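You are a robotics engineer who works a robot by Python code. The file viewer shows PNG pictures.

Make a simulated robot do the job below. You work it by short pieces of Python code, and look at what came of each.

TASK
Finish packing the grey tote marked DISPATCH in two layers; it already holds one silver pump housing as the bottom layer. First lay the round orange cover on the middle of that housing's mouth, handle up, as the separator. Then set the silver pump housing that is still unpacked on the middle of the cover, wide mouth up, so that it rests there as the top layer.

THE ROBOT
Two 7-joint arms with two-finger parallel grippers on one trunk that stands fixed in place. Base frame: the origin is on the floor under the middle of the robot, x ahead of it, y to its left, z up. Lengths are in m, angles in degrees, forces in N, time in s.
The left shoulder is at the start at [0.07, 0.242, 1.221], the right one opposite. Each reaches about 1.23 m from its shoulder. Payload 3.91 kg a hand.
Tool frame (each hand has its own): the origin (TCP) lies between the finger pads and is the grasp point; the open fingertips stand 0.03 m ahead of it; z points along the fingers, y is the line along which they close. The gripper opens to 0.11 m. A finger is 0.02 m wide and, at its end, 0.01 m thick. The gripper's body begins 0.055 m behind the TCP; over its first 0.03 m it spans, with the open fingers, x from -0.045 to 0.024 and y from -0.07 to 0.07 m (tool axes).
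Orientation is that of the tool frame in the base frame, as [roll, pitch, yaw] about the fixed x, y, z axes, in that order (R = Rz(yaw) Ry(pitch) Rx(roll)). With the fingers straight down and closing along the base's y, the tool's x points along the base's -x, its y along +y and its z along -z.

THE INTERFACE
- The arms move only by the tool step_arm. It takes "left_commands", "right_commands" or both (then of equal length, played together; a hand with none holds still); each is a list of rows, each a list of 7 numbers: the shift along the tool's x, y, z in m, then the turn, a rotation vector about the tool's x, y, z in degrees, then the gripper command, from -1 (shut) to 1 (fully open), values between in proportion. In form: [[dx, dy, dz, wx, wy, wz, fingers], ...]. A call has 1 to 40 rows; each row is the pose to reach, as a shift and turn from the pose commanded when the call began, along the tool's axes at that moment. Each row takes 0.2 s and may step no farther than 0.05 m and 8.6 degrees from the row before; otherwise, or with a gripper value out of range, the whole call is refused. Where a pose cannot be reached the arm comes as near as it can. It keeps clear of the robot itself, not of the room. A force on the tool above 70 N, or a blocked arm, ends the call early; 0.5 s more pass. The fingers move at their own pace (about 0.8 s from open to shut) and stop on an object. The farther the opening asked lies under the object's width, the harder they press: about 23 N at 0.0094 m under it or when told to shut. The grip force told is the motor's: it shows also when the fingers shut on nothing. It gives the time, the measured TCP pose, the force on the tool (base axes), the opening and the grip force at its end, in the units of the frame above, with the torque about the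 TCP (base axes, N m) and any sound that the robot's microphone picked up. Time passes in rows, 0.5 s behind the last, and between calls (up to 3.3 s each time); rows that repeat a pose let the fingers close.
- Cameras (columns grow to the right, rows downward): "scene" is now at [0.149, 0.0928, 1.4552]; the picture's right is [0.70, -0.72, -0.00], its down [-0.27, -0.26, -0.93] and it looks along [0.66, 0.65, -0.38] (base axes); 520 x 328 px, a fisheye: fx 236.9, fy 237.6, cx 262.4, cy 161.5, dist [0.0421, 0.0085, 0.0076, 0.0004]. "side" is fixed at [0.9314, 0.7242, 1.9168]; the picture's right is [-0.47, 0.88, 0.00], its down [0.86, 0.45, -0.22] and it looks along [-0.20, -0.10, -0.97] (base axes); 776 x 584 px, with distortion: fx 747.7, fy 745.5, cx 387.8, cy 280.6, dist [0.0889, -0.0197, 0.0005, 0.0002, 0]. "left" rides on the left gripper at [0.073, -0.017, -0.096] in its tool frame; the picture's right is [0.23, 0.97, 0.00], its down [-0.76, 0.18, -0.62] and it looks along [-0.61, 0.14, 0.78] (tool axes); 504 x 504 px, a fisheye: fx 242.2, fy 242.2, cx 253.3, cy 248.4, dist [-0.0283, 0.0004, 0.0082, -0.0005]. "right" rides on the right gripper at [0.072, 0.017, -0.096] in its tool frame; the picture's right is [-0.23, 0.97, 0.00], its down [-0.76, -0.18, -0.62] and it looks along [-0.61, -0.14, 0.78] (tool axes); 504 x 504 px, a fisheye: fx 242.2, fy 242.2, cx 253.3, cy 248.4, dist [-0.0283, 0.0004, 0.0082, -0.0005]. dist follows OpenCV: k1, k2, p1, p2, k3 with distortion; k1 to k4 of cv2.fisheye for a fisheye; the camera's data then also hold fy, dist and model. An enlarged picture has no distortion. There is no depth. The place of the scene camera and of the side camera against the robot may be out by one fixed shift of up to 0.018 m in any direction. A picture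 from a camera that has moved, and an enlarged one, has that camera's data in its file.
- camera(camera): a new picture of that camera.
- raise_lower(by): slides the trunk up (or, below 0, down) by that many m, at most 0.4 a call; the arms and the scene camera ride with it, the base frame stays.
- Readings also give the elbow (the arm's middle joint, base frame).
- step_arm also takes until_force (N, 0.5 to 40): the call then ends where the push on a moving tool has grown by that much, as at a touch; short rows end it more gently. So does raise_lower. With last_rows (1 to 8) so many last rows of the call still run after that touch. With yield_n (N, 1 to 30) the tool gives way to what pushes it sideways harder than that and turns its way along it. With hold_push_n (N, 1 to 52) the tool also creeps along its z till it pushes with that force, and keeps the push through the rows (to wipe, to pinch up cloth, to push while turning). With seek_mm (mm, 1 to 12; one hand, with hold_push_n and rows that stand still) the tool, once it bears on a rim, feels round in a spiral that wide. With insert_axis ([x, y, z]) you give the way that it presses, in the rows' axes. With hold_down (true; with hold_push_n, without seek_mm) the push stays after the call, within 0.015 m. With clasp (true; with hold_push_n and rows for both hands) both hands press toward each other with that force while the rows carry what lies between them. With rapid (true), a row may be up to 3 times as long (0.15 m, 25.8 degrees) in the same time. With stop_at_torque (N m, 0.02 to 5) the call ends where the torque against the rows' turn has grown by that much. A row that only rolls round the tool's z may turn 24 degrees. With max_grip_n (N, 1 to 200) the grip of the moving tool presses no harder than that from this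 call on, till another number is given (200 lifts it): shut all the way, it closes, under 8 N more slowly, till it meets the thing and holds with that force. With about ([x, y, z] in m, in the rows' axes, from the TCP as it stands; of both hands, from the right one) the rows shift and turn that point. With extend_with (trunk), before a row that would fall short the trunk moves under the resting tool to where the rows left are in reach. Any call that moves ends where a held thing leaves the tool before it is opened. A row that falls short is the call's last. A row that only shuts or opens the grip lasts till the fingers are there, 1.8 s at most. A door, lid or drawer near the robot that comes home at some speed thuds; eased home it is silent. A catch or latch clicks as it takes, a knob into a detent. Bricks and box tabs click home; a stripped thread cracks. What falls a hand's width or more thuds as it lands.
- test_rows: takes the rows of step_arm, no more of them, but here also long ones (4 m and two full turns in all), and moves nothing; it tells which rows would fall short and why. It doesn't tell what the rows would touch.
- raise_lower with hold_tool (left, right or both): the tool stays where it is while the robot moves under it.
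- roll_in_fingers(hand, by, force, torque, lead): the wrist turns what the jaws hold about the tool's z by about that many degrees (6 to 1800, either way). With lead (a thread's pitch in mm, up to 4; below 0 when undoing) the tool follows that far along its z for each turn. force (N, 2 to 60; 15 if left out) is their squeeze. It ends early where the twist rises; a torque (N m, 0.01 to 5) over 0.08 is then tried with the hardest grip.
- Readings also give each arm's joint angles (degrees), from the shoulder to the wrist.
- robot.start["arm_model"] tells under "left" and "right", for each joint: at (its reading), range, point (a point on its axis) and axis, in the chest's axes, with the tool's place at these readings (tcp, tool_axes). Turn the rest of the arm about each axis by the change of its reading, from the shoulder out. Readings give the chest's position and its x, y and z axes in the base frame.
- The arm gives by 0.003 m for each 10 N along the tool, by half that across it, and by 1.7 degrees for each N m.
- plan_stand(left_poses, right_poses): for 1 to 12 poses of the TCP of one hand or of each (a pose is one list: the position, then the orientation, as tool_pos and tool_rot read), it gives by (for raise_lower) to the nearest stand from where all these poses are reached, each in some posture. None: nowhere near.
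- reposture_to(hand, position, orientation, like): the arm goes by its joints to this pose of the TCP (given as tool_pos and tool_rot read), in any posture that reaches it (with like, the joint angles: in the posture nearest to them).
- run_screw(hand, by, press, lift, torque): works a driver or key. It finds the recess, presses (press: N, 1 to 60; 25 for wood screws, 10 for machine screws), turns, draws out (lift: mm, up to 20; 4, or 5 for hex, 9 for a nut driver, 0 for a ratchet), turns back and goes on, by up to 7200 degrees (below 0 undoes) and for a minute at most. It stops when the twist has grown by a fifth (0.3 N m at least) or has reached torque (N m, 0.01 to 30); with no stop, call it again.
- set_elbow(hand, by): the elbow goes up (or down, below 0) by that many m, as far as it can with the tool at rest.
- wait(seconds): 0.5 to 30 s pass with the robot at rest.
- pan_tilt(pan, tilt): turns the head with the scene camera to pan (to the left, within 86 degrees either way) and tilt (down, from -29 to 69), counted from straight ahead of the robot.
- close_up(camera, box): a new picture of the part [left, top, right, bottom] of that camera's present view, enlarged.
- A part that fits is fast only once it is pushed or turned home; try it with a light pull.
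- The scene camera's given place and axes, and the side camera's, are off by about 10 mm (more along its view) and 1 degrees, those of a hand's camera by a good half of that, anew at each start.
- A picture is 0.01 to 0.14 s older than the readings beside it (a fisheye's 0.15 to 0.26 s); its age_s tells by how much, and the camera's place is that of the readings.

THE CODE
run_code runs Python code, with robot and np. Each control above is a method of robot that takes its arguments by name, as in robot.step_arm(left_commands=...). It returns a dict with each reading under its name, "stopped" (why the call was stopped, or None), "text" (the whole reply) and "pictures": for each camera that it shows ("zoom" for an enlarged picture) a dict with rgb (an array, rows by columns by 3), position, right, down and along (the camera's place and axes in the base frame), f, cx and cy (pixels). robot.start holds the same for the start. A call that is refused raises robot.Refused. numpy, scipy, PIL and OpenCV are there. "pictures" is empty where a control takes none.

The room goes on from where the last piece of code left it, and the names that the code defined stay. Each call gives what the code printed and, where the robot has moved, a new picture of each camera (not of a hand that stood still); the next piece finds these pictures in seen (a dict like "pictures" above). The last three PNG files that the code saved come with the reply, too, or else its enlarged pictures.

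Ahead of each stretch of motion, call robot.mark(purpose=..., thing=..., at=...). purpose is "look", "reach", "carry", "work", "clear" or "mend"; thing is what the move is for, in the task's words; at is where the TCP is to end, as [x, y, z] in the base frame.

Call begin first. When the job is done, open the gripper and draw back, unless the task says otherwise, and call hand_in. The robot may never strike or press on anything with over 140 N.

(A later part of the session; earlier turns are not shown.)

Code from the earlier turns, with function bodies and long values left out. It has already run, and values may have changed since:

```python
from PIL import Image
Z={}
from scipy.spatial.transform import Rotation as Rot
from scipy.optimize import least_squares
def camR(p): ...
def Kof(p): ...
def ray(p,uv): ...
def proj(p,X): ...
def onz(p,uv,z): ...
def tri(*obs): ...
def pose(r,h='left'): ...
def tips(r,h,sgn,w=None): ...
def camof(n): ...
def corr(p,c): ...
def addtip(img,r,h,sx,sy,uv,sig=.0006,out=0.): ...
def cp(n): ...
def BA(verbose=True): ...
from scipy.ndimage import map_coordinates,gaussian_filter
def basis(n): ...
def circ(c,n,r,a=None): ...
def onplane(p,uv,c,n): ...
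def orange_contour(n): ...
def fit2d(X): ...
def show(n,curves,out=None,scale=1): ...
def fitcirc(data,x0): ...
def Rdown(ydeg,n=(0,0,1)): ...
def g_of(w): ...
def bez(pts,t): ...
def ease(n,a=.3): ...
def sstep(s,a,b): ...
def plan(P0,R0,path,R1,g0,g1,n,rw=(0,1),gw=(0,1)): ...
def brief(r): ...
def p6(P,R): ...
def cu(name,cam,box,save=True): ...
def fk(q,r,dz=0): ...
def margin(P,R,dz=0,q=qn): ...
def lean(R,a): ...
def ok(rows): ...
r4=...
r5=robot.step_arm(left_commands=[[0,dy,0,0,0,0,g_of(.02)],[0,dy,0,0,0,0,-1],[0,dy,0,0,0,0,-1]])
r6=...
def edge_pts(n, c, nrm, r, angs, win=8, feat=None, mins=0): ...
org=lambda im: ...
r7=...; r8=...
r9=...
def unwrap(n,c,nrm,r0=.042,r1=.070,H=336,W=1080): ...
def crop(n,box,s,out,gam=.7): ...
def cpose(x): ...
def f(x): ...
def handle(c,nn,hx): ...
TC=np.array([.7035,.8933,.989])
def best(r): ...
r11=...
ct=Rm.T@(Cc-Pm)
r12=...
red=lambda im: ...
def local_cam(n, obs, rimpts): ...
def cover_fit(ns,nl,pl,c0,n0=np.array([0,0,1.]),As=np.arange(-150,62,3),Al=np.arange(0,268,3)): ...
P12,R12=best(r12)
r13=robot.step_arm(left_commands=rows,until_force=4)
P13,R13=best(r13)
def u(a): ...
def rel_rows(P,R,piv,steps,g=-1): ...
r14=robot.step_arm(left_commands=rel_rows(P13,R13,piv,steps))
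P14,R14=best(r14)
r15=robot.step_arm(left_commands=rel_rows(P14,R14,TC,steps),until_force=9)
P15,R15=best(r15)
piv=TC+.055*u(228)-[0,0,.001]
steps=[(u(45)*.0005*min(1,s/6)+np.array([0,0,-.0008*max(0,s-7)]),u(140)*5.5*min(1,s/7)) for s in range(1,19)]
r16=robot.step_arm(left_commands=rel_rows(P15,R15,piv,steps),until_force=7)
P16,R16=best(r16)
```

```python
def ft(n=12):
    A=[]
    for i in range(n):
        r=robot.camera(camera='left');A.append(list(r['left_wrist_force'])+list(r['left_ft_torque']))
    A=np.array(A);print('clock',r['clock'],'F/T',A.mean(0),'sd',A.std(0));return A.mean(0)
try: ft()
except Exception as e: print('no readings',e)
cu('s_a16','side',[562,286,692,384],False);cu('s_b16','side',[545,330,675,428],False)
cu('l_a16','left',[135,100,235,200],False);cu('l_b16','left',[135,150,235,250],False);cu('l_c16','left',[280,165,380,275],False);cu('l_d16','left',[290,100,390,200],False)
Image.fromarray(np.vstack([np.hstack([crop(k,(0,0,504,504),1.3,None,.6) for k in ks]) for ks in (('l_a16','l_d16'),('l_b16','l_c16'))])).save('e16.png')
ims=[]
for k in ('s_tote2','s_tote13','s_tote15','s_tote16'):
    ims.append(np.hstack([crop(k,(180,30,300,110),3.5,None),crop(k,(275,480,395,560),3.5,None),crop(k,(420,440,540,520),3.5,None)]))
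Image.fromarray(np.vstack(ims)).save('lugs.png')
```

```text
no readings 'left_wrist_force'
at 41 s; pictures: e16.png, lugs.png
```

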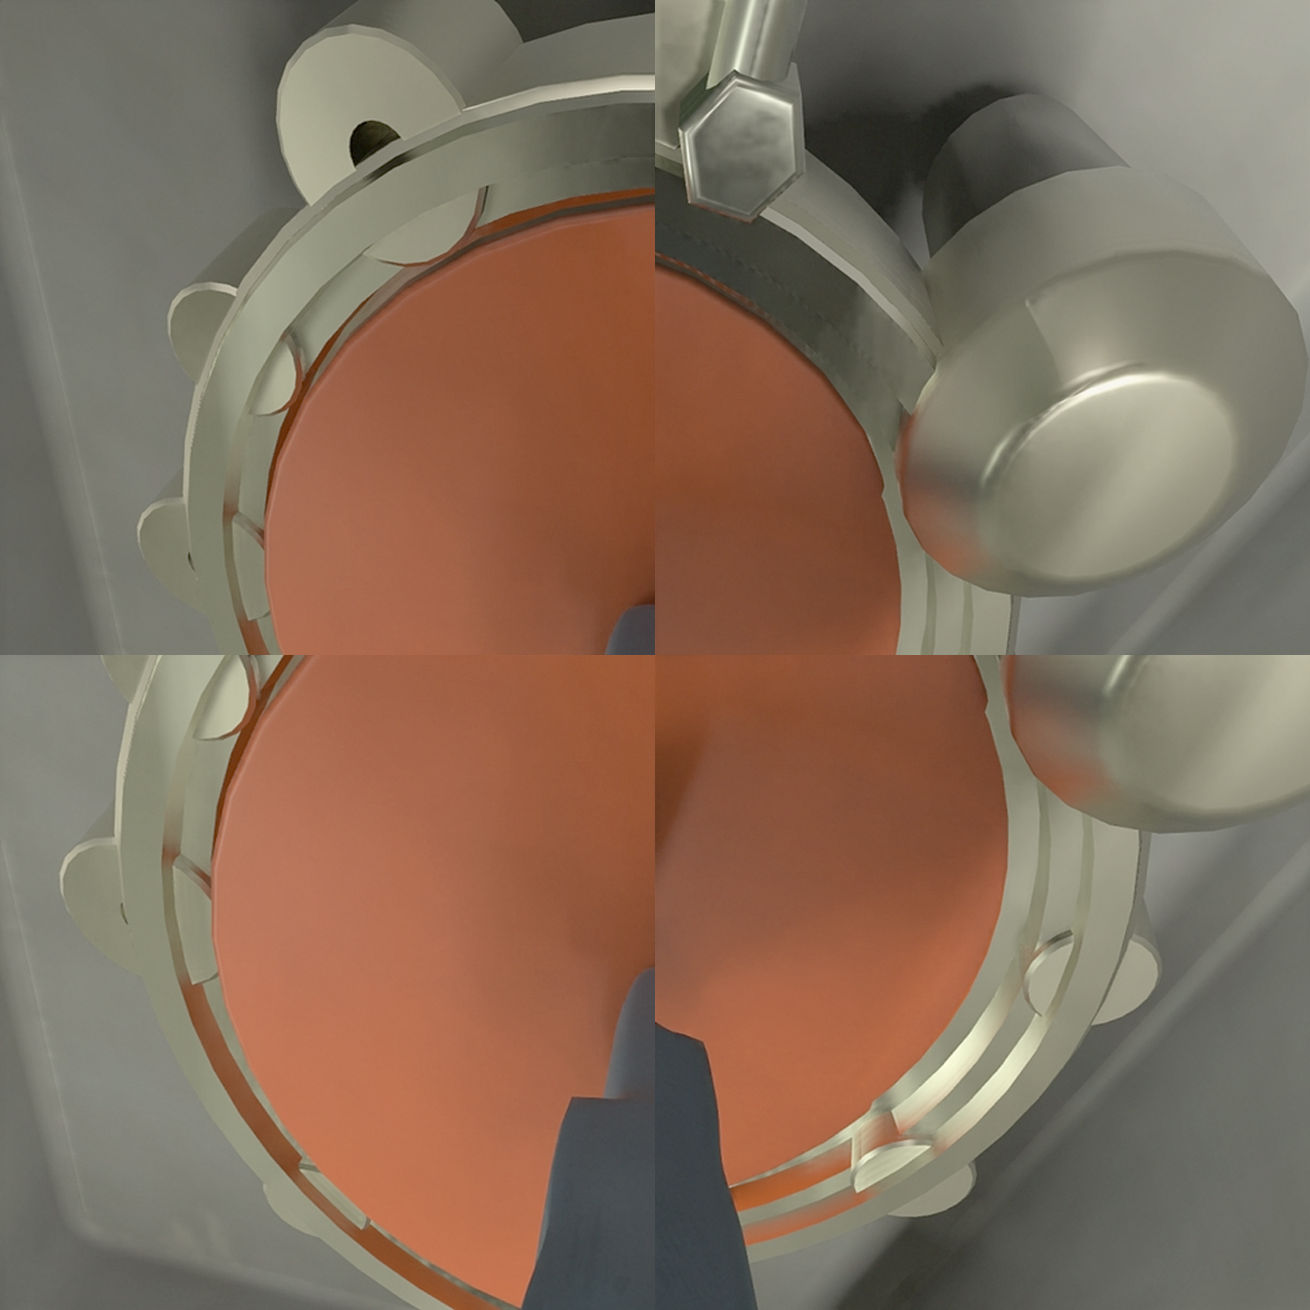

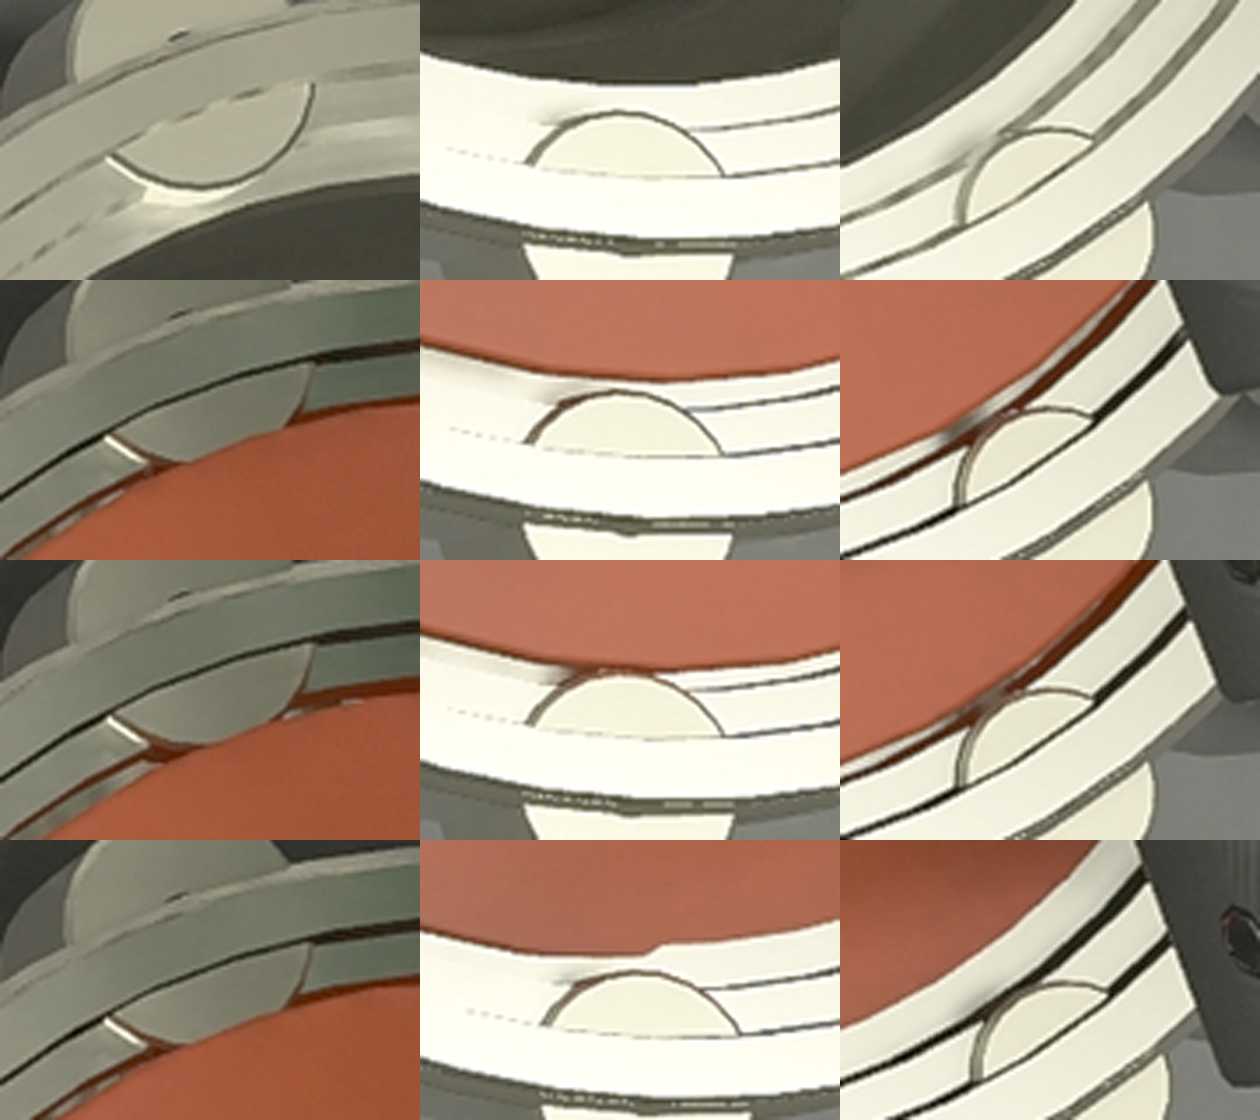

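```python
def inner_edge(n,c,nrm,r,angs,win=10,thr=.25):
    p=cp(n);im=Z[n]['rgb'].astype(float);F=gaussian_filter(im[...,0]-im[...,1],.5)
    U=proj(p,circ(c,nrm,r,angs));U2=proj(p,circ(c,nrm,r,np.array(angs)+.5));U3=proj(p,circ(c,nrm,r*1.02,angs));out=[]
    for a,a2,a3 in zip(U,U2,U3):
        t=a2-a;nn=np.array([t[1],-t[0]])/np.linalg.norm(t);nn*=np.sign(nn@(a3-a))
        s=np.arange(-win,win+.01,.2);q=a+np.outer(s,nn);v=map_coordinates(F,[q[:,1],q[:,0]],order=1);ref=v[:12].mean()
        k=np.nonzero(v<ref*(1-thr))[0]
        if ref>25 and len(k) and k[0]>12: out.append(q[k[0]])
    return np.array(out)
def mono(n,c,nn,r=.0555):
    for w in (16,8):
        E=inner_edge(n,c,nn,r,np.arange(-15,285,2.),w)
        def f(x):
            m=np.array([x[3],x[4],1]);m/=np.linalg.norm(m);return (np.linalg.norm(onplane(cp(n),E,x[:3],m)-x[:3],axis=1)-r)*1000/.15
        s=least_squares(f,[*c,nn[0]/nn[2],nn[1]/nn[2]],x_scale=.001,loss='cauchy');c=s.x[:3];nn=np.array([s.x[3],s.x[4],1]);nn/=np.linalg.norm(nn)
    return c,nn,np.median(np.abs(s.fun))*.15
up=np.array([0,0,1.])
for n,r in [('l_cover4',r4),('l_cover5',r5),('l_cover6b',r6),('l_cover8',r8),('l_cover12b',r12),('l_cover13b',r13),('l_cover14b',r14),('l_cover15b',r15)]:
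    P,R=pose(r);c,nn,e=mono(n,P+R@ct,up);print(n,c,'tilt x,y deg',np.degrees(nn[:2]).round(2),'in tool',((c-P)@R*1000).round(1),np.degrees((nn@R)[:2]).round(2),round(e,2))
def rim_centre(n,c0,angs=np.r_[35:50:2,66:70:2,208:219:2,240:258:2]):
    c=c0.copy()
    for w in (8,4):
        pts=edge_pts(n,c,up,.0648,np.r_[-125:-100:3,-85:-38:3,-12:16:3,35:50:3,208:219:3],w,None,4)
        X=onz(cp(n),pts,c0[2]);s=least_squares(lambda x:(np.hypot(X[:,0]-x[0],X[:,1]-x[1])-.0648)*1e4,c[:2],x_scale=.001,loss='soft_l1');c[:2]=s.x
    return c
for k in('s_tote2','s_tote12','s_tote15','s_tote16'): print(k,(rim_centre(k,TC+([.001,.001,0] if k=='s_tote16' else 0))-TC)*1000)
```

```text
l_cover4 [0.9949 0.379  0.9059] tilt x,y deg [-0.88  0.46] in tool [-0.4  2.9 37.9] [-11.07  -0.26] 0.05
l_cover5 [0.9936 0.3797 0.9069] tilt x,y deg [-0.89  0.43] in tool [ 0.6 -0.5 36.3] [-11.19  -0.39] 0.05
l_cover6b [0.704  0.8943 1.0411] tilt x,y deg [-0.62  0.43] in tool [ 1.5  0.7 35.8] [-11.28  -0.21] 0.04
l_cover8 [0.7039 0.8923 0.9903] tilt x,y deg [-0.08  0.64] in tool [ 1.6 -0.5 36.3] [-11.43   0.22] 0.09
l_cover12b [0.7053 0.8947 0.9915] tilt x,y deg [-1.28  0.73] in tool [-0.1  1.9 36.1] [-11.    -0.35] 0.08
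l_cover13b [0.7049 0.8923 0.9883] tilt x,y deg [-0.37  0.88] in tool [ 0.3 -0.2 35.9] [-11.44   0.19] 0.09
l_cover14b [0.7053 0.8932 0.9868] tilt x,y deg [0.38 1.63] in tool [-1.6 -0.6 35.8] [-11.38  -0.12] 0.06
l_cover15b [0.7061 0.8932 0.9874] tilt x,y deg [0.01 1.91] in tool [-2.2 -0.3 35.3] [-11.32   0.61] 0.07
s_tote2 [-0.159   0.1986  0.    ]
s_tote12 [-0.1773 -1.4521  0.    ]
s_tote15 [-0.1677 -1.3351  0.    ]
s_tote16 [ 0.8361 -0.4251  0.    ]
at 41 s; pictures: none, as the robot has not moved
```

```python
TC=TC+[.0009,.00115,0]
w=Rot.from_matrix(R12@R16.T).as_rotvec(degrees=True);w=w+np.array([.15,.25,0]);w[2]=0;print(w)
piv=TC+.055*u(228)-[0,0,.001]
steps=[((u(45)*.0004+np.array([0,0,.001]))*s,w*s) for s in ease(5)]
robot.mark(purpose='mend',thing='round orange cover',at=(P16+[-.002,-.002,.005]).tolist())
r17=robot.step_arm(left_commands=rel_rows(P16,R16,piv,steps));brief(r17)
P17,R17=best(r17);print('moved',(P17-P16)*1000)
cu('s_tote17','side',[540,286,700,406]);cu('l_cover17b','left',[140,75,370,305])
TC0=TC-[.0009,.00115,0]
Image.fromarray(np.vstack([unwrap(k,c,[0,0,1],.048,.068,240) for k,c in(('s_tote12',TC0),('s_tote15',TC0),('s_tote17',TC),('l_cover17b',TC))])).save('unw.png')
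c,nn,e=mono('l_cover17b',P17+R17@ct,up);print(c,np.degrees(nn[:2])-[-.88,.45])
```

```text
[ 3.8497 -2.6479  0.    ]
stopped None
clock 42.2
left_tool_pos [0.6998, 0.8992, 1.024]
left_tool_rot [-179.8, 11.8, 136.3]
left_wrist_force [1.1, 0.6, -1.0]
left_ft_torque [0.0, -0.05, -0.04]
left_width 0.0031
left_finger_force 23.1
left_joint angles [-38.3, 103.9, 38.5, 66.7, 110.2, -86.9, -57.9]
left_elbow [0.1868, 0.761, 1.183]
right_tool_pos [0.7307, 0.1306, 1.0416]
left joints allow a turn about the tool's z of [110.0, -250.0]
moved [-1.849  -1.9849  4.6821]
[0.7055 0.8941 0.9893] [0.4318 0.0412]
at 42 s; pictures: scene, left, side, s_tote17.png, l_cover17b.png, unw.png
```

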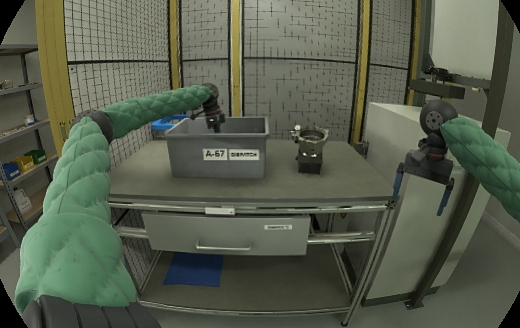

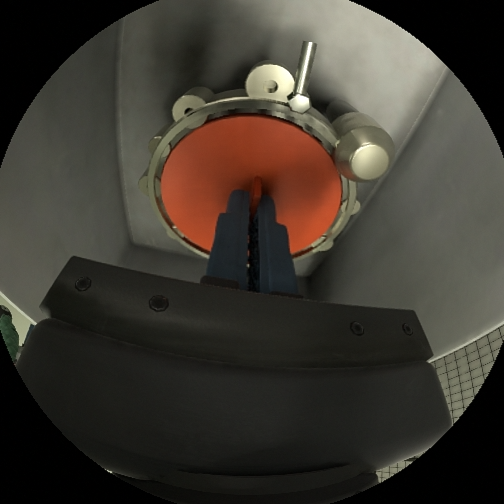

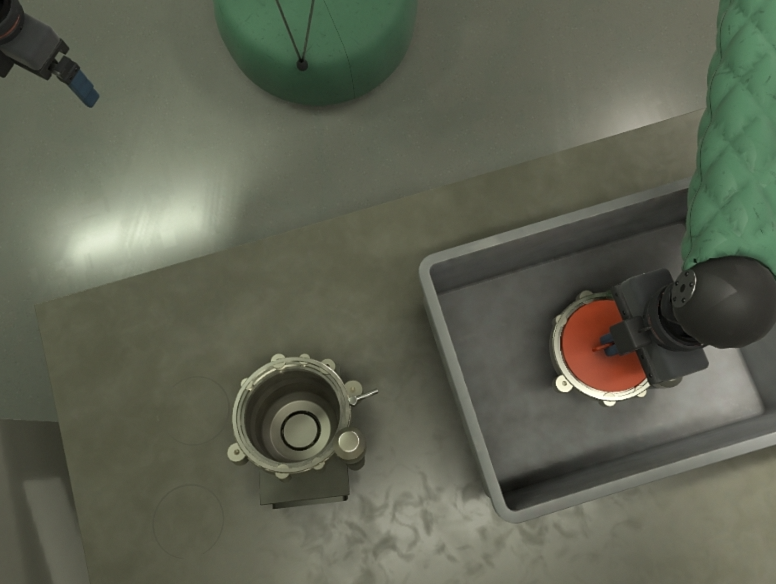

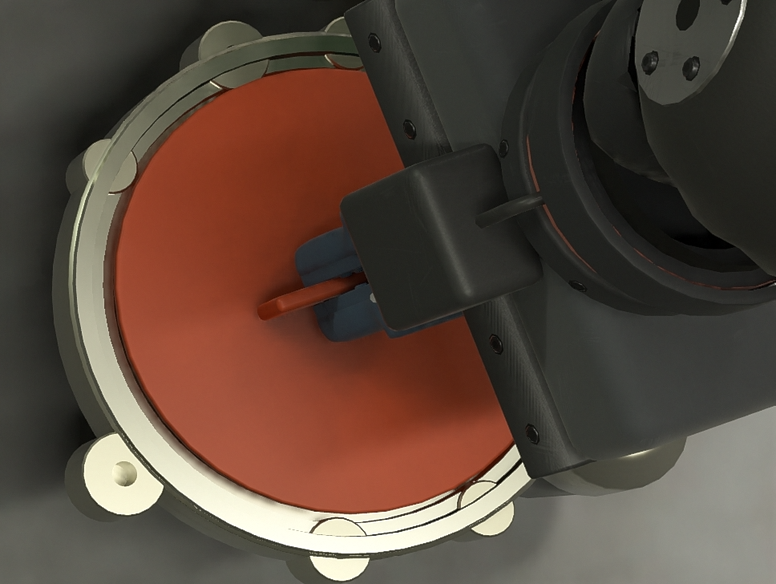

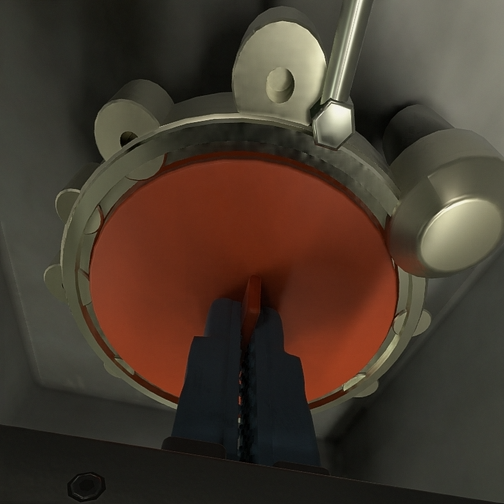

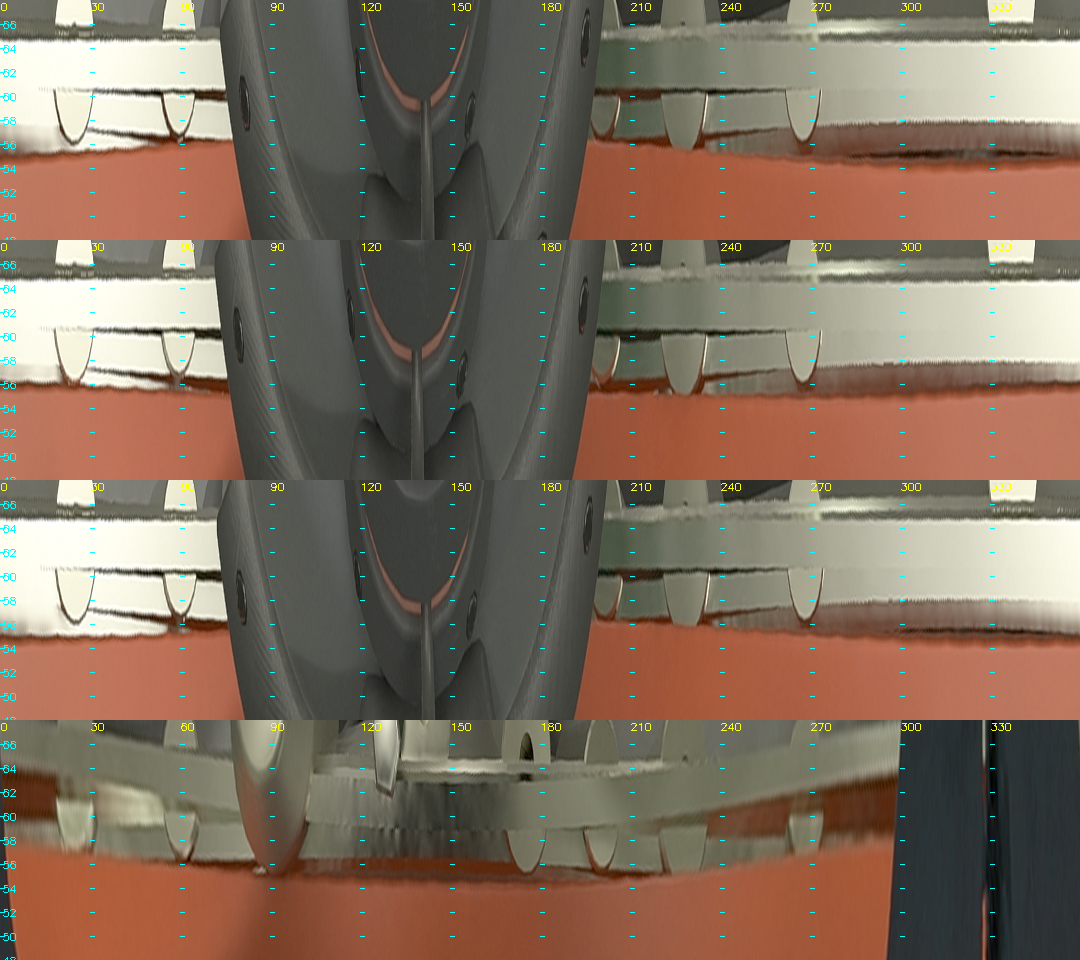

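```python
sh=u(52)*.0009+u(322)*.0007
steps=[(sh+np.array([0,0,-z/1000]),np.zeros(3)) for z in (.5,1.5,3,4.5,6,7,7,7,7)]
robot.mark(purpose='mend',thing='round orange cover',at=(P17+sh-[0,0,.003]).tolist())
r18=robot.step_arm(left_commands=rel_rows(P17,R17,TC,steps));brief(r18)
P18,R18=best(r18);print('moved',(P18-P17)*1000)
cu('s_tote18','side',[540,286,700,406]);cu('l_cover18b','left',[140,75,370,305])
Image.fromarray(np.vstack([unwrap(k,c,[0,0,1],.048,.068,240) for k,c in(('s_tote15',TC0),('s_tote17',TC),('s_tote18',TC),('l_cover18b',TC))])).save('unw.png')
c,nn,e=mono('l_cover18b',P18+R18@ct,up);print(c,np.degrees(nn[:2])-[-.88,.45])
```

```text
stopped None
clock 44.0
left_tool_pos [0.7002, 0.8994, 1.0211]
left_tool_rot [-179.2, 12.1, 136.6]
left_wrist_force [1.0, 0.6, 7.2]
left_ft_torque [-0.31, 0.19, 0.01]
left_width 0.0032
left_finger_force 22.8
left_joint angles [-39.0, 104.2, 38.5, 66.1, 111.2, -86.9, -58.3]
left_elbow [0.1926, 0.7606, 1.1835]
right_tool_pos [0.7307, 0.1303, 1.0415]
right_mean force [-0.04, -0.15, -0.54]
left_mean force [1.3, 0.64, 7.5]
left joints allow a turn about the tool's z of [110.0, -250.0]
moved [ 1.0499  0.0355 -2.5955]
[0.7064 0.8931 0.9866] [1.2404 1.3868]
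at 44 s; pictures: scene, side, s_tote18.png, l_cover18b.png, unw.png
```

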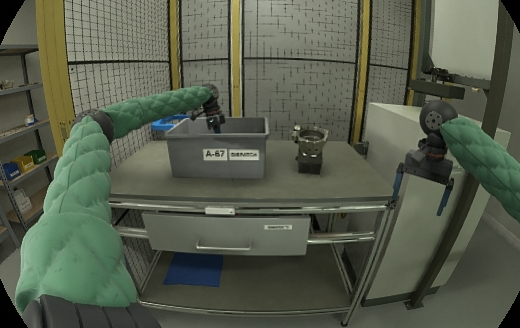

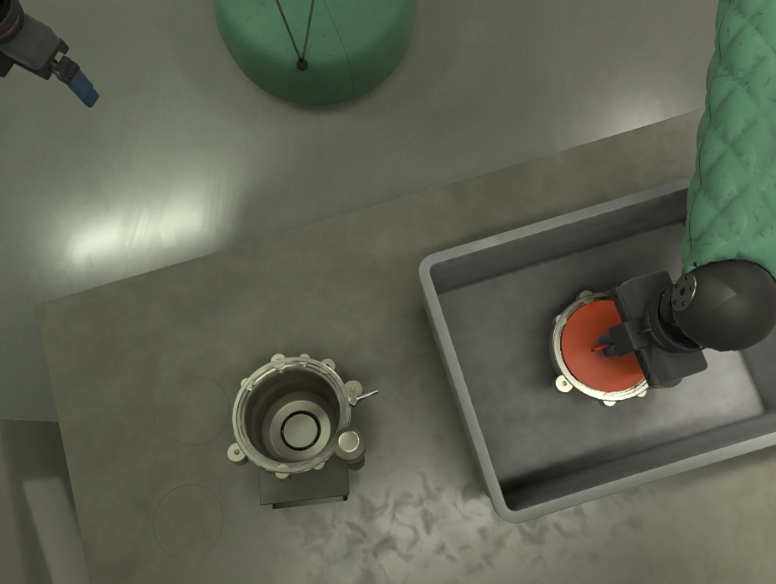

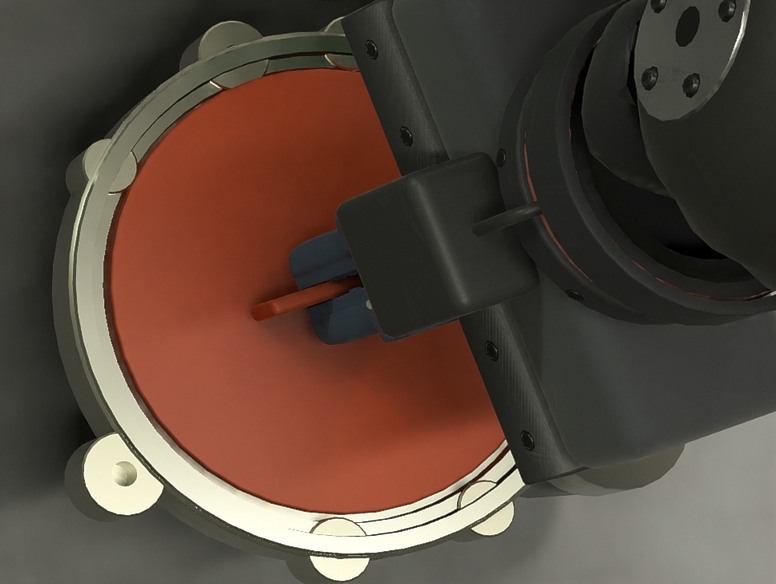

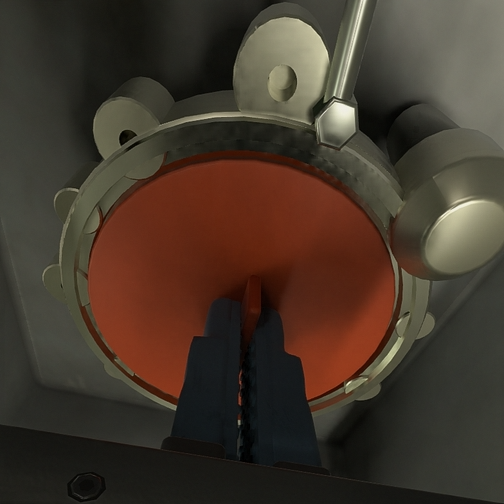

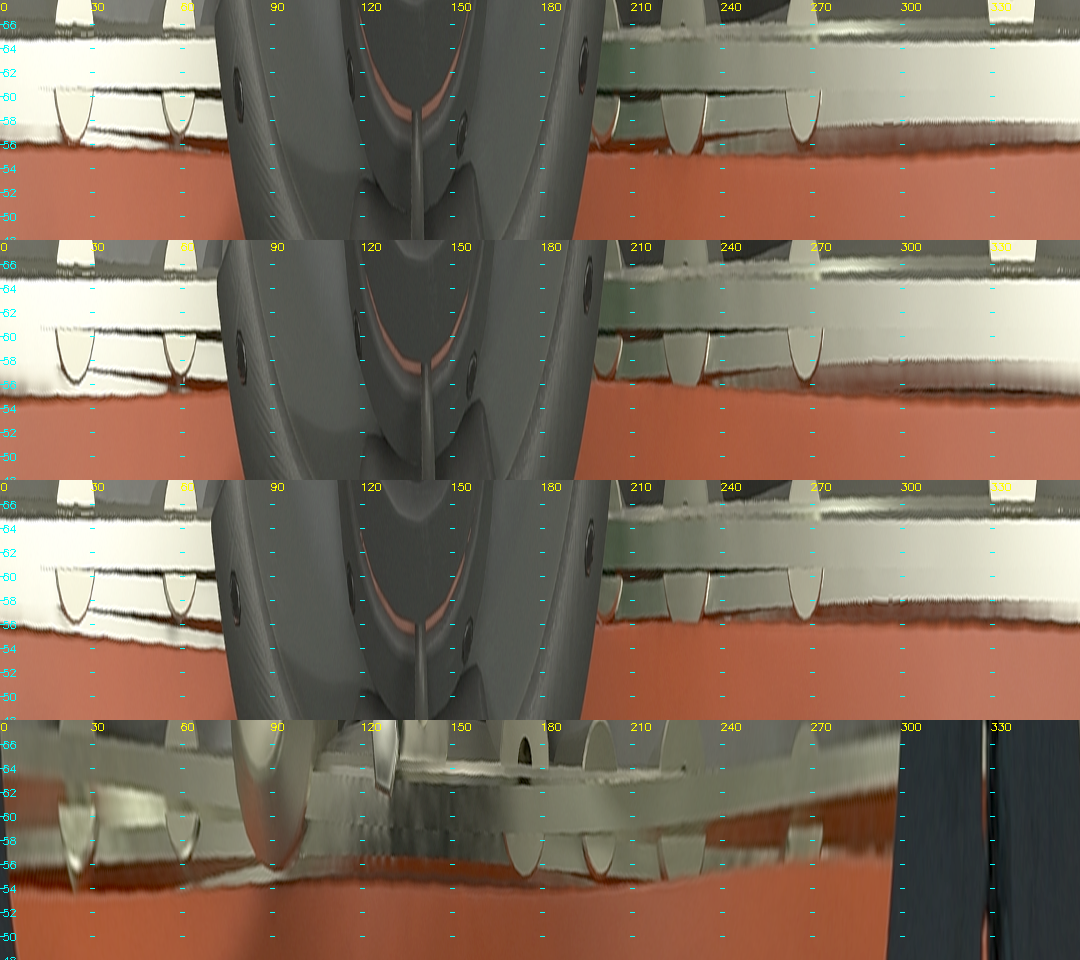

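```python
r=robot.wait(seconds=1.0);print({k:r[k] for k in r if 'force' in k or 'torque' in k or k=='clock'})
cu('s_tote18b','side',[540,286,700,406],False)
Image.fromarray(np.vstack([unwrap(k,TC,[0,0,1],.050,.064,280) for k in('s_tote17','s_tote18','s_tote18b')])).save('unw.png')
print([ (x['left_wrist_force'],x['left_ft_torque']) for x in (r6,r7,r9,r11,r12,r17)])
```

```text
{'clock': 45.0, 'left_wrist_force': [1.2, 0.5, 7.5], 'left_mean force': [1.18, 0.67, 7.54], 'left_ft_torque': [-0.3, 0.22, 0.0], 'left_finger_force': 23.5, 'right_wrist_force': [0.4, 0.0, 0.0], 'right_mean force': [-0.21, 0.3, 0.24], 'right_ft_torque': [0.03, 0.03, -0.02], 'right_finger_force': 0.1}
[([0.5, -0.7, -0.2], [0.04, 0.0, -0.03]), ([1.1, 0.3, 0.4], [0.03, 0.03, 0.04]), ([0.1, 1.5, 0.0], [-0.02, 0.01, 0.01]), ([-0.5, 0.2, 0.6], [0.01, -0.02, -0.02]), ([-0.2, -0.4, -0.2], [0.03, 0.02, 0.0]), ([1.1, 0.6, -1.0], [0.0, -0.05, -0.04])]
at 45 s; pictures: scene, side, unw.png
```

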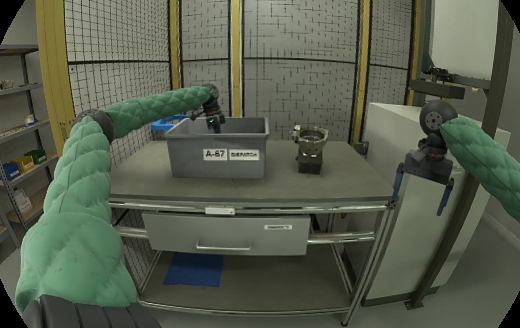

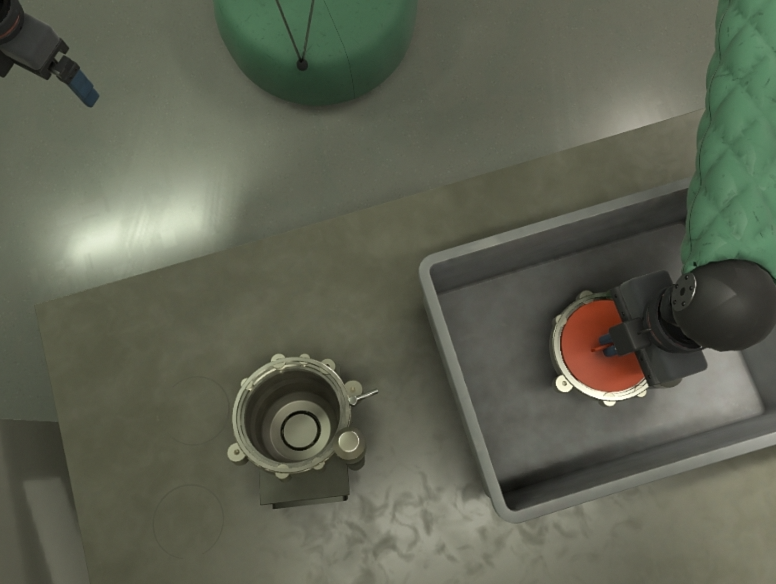

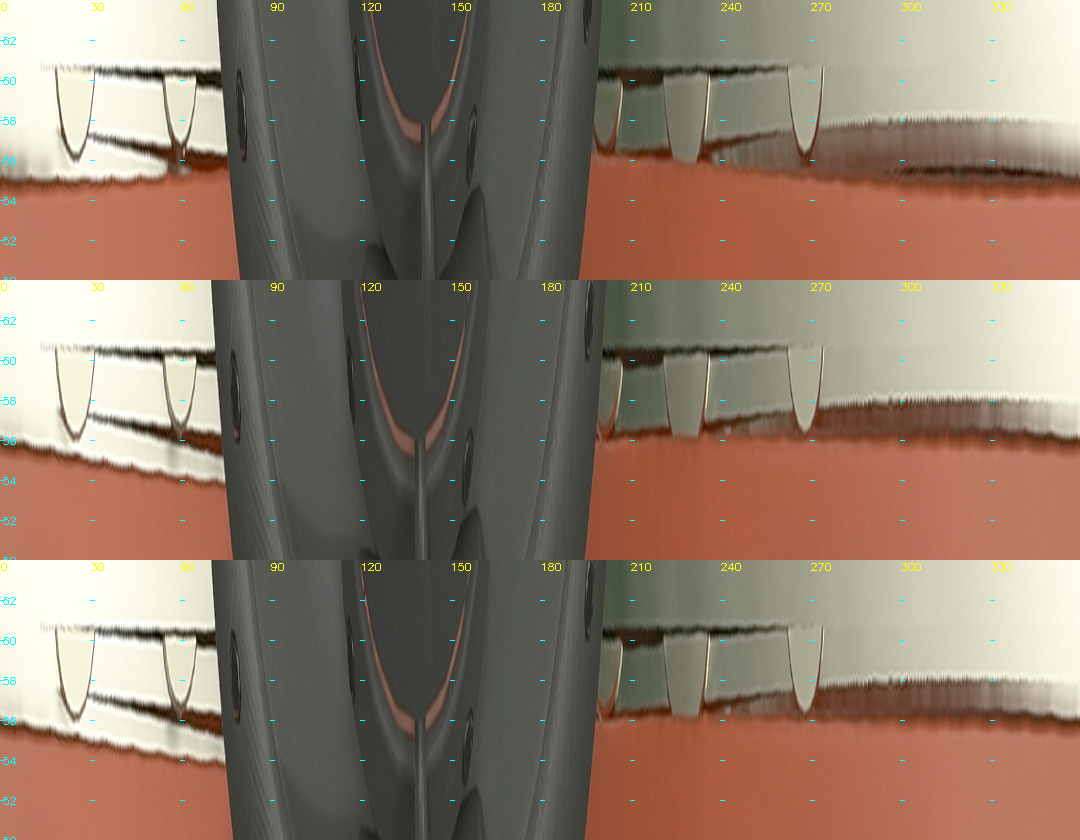

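```python
piv=TC+.055*u(230)-[0,0,.001]-[0,0,.006]
sh=u(62)*.0011
steps=[(np.array([0,0,.003]),np.zeros(3)),(np.array([0,0,.0055]),u(142)*.8),(np.array([0,0,.0058])+.5*sh,u(142)*1.3),(np.array([0,0,.0058])+sh,u(142)*1.7),(np.array([0,0,.0055])+sh,u(142)*2.1),(np.array([0,0,.005])+sh,u(142)*2.5)]
steps+=[steps[-1]]*4
robot.mark(purpose='mend',thing='round orange cover',at=(P18+sh-[0,0,.001]).tolist())
r19=robot.step_arm(left_commands=rel_rows(P18-[0,0,.0044],R18,piv,steps));brief(r19)
P19,R19=best(r19);print('moved',(P19-P18)*1000)
cu('s_tote19','side',[540,286,700,406]);cu('l_cover19b','left',[140,75,370,305])
Image.fromarray(np.vstack([unwrap(k,c,[0,0,1],.050,.064,280) for k,c in(('s_tote15',TC0),('s_tote18',TC),('s_tote19',TC),('l_cover19b',TC))])).save('unw.png')
c,nn,e=mono('l_cover19b',P19+R19@ct,up);print(c,np.degrees(nn[:2])-[-.88,.45])
```

```text
stopped None
clock 47.1
left_tool_pos [0.702, 0.9011, 1.022]
left_tool_rot [-177.2, 12.0, 137.1]
left_wrist_force [-2.8, -5.2, 2.9]
left_ft_torque [-0.05, 0.03, 0.01]
left_width 0.003
left_finger_force 22.8
left_joint angles [-40.3, 105.3, 38.4, 64.2, 113.3, -88.0, -59.0]
left_elbow [0.1985, 0.7601, 1.1894]
right_tool_pos [0.7307, 0.1304, 1.0416]
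right_mean force [0.23, -0.21, -0.08]
left_mean force [-2.9, -5.11, 2.69]
left joints allow a turn about the tool's z of [110.0, -240.0]
moved [1.3683 1.8716 0.4763]
[0.7068 0.8949 0.9868] [1.5739 1.526 ]
at 47 s; pictures: scene, side, s_tote19.png, l_cover19b.png, unw.png
```

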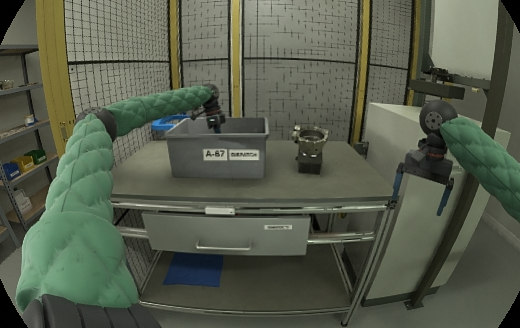

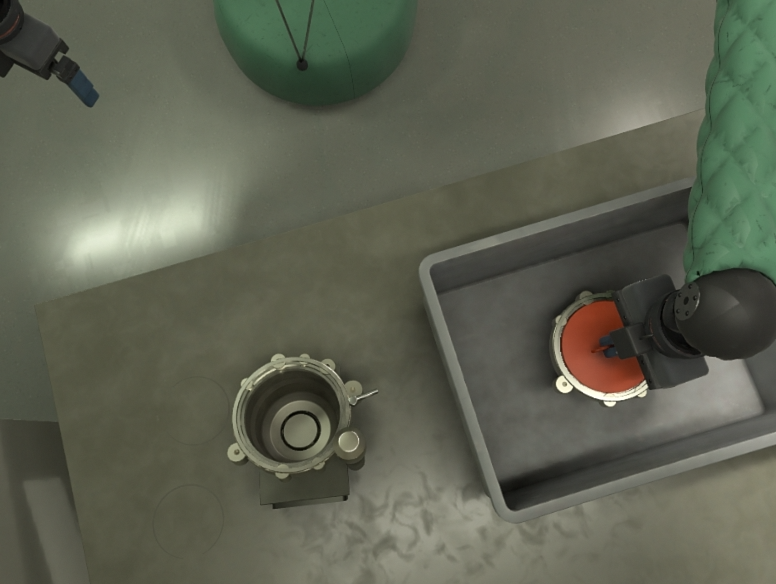

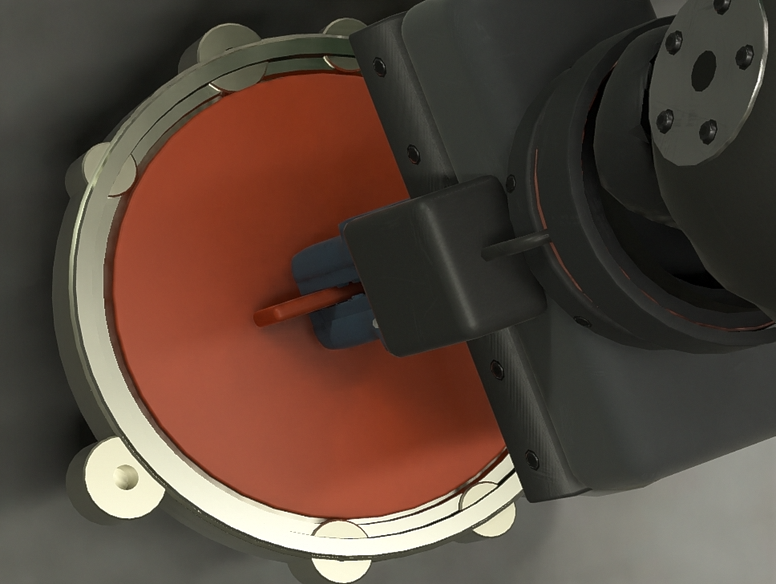

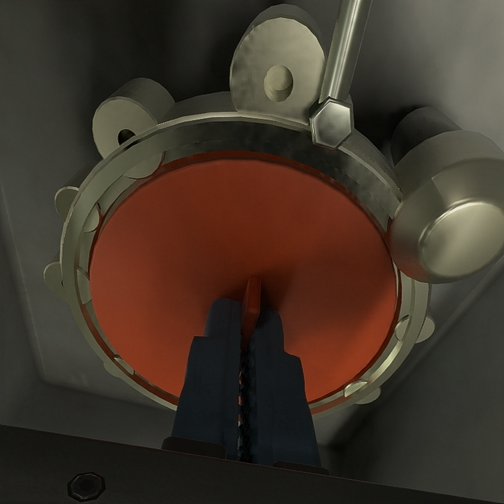

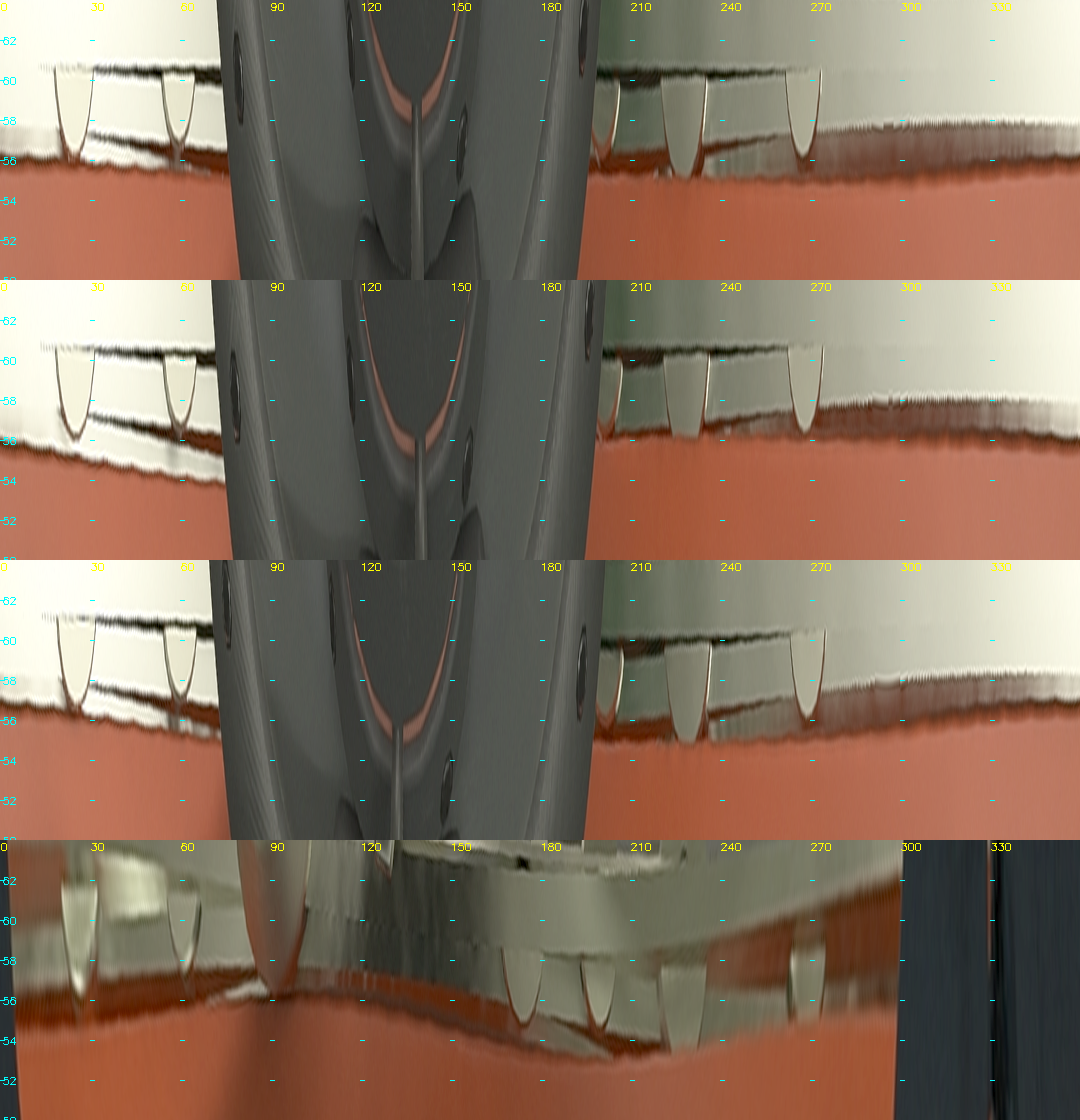

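```python
TC1=TC.copy();TC=TC+u(25)*.0004
steps=[(-u(60)*.001*a+np.array([0,0,-.004*b]),u(142)*.4*b) for a,b in ((.1,.25),(.35,.5),(.7,.75),(1,1),(1,1),(1,1),(1,1),(1,1))]
robot.mark(purpose='mend',thing='round orange cover',at=(P19-[0,0,.001]).tolist())
r20=robot.step_arm(left_commands=rel_rows(P19,R19,TC,steps));brief(r20)
P20,R20=best(r20);print('moved',(P20-P19)*1000)
def cop(r,rz=-.037):
    F=np.array(r['left_mean force']);T=np.array(r['left_ft_torque']);print('F',F,'CoP',(rz*F[0]-T[1])/F[2],(T[0]+rz*F[1])/F[2])
cop(r20)
cu('s_tote20','side',[540,286,700,406]);cu('l_cover20b','left',[140,75,370,305])
Image.fromarray(np.vstack([unwrap(k,c,[0,0,1],.050,.064,280) for k,c in(('s_tote19',TC),('s_tote20',TC),('l_cover20b',TC))])).save('unw.png')
c,nn,e=mono('l_cover20b',P20+R20@ct,up);print(c,np.degrees(nn[:2])-[-.88,.45])
```

```text
stopped None
clock 48.8
left_tool_pos [0.7016, 0.9016, 1.0186]
left_tool_rot [-176.4, 12.3, 137.4]
left_wrist_force [1.0, -2.9, 7.7]
left_ft_torque [-0.29, 0.15, 0.03]
left_width 0.003
left_finger_force 23.4
left_joint angles [-40.7, 105.4, 38.4, 63.8, 114.1, -88.3, -59.2]
left_elbow [0.2016, 0.7569, 1.1889]
right_tool_pos [0.7307, 0.1304, 1.0416]
right_mean force [-0.04, -0.03, -0.11]
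left_mean force [1.24, -2.22, 7.09]
left joints allow a turn about the tool's z of [110.0, -240.0]
moved [ 0.1476 -0.249  -2.8415]
F [ 1.24 -2.22  7.09] CoP -0.027627644569816645 -0.02931734837799718
[0.7072 0.893  0.9842] [2.8388 3.0005]
at 49 s; pictures: scene, side, s_tote20.png, l_cover20b.png, unw.png
```

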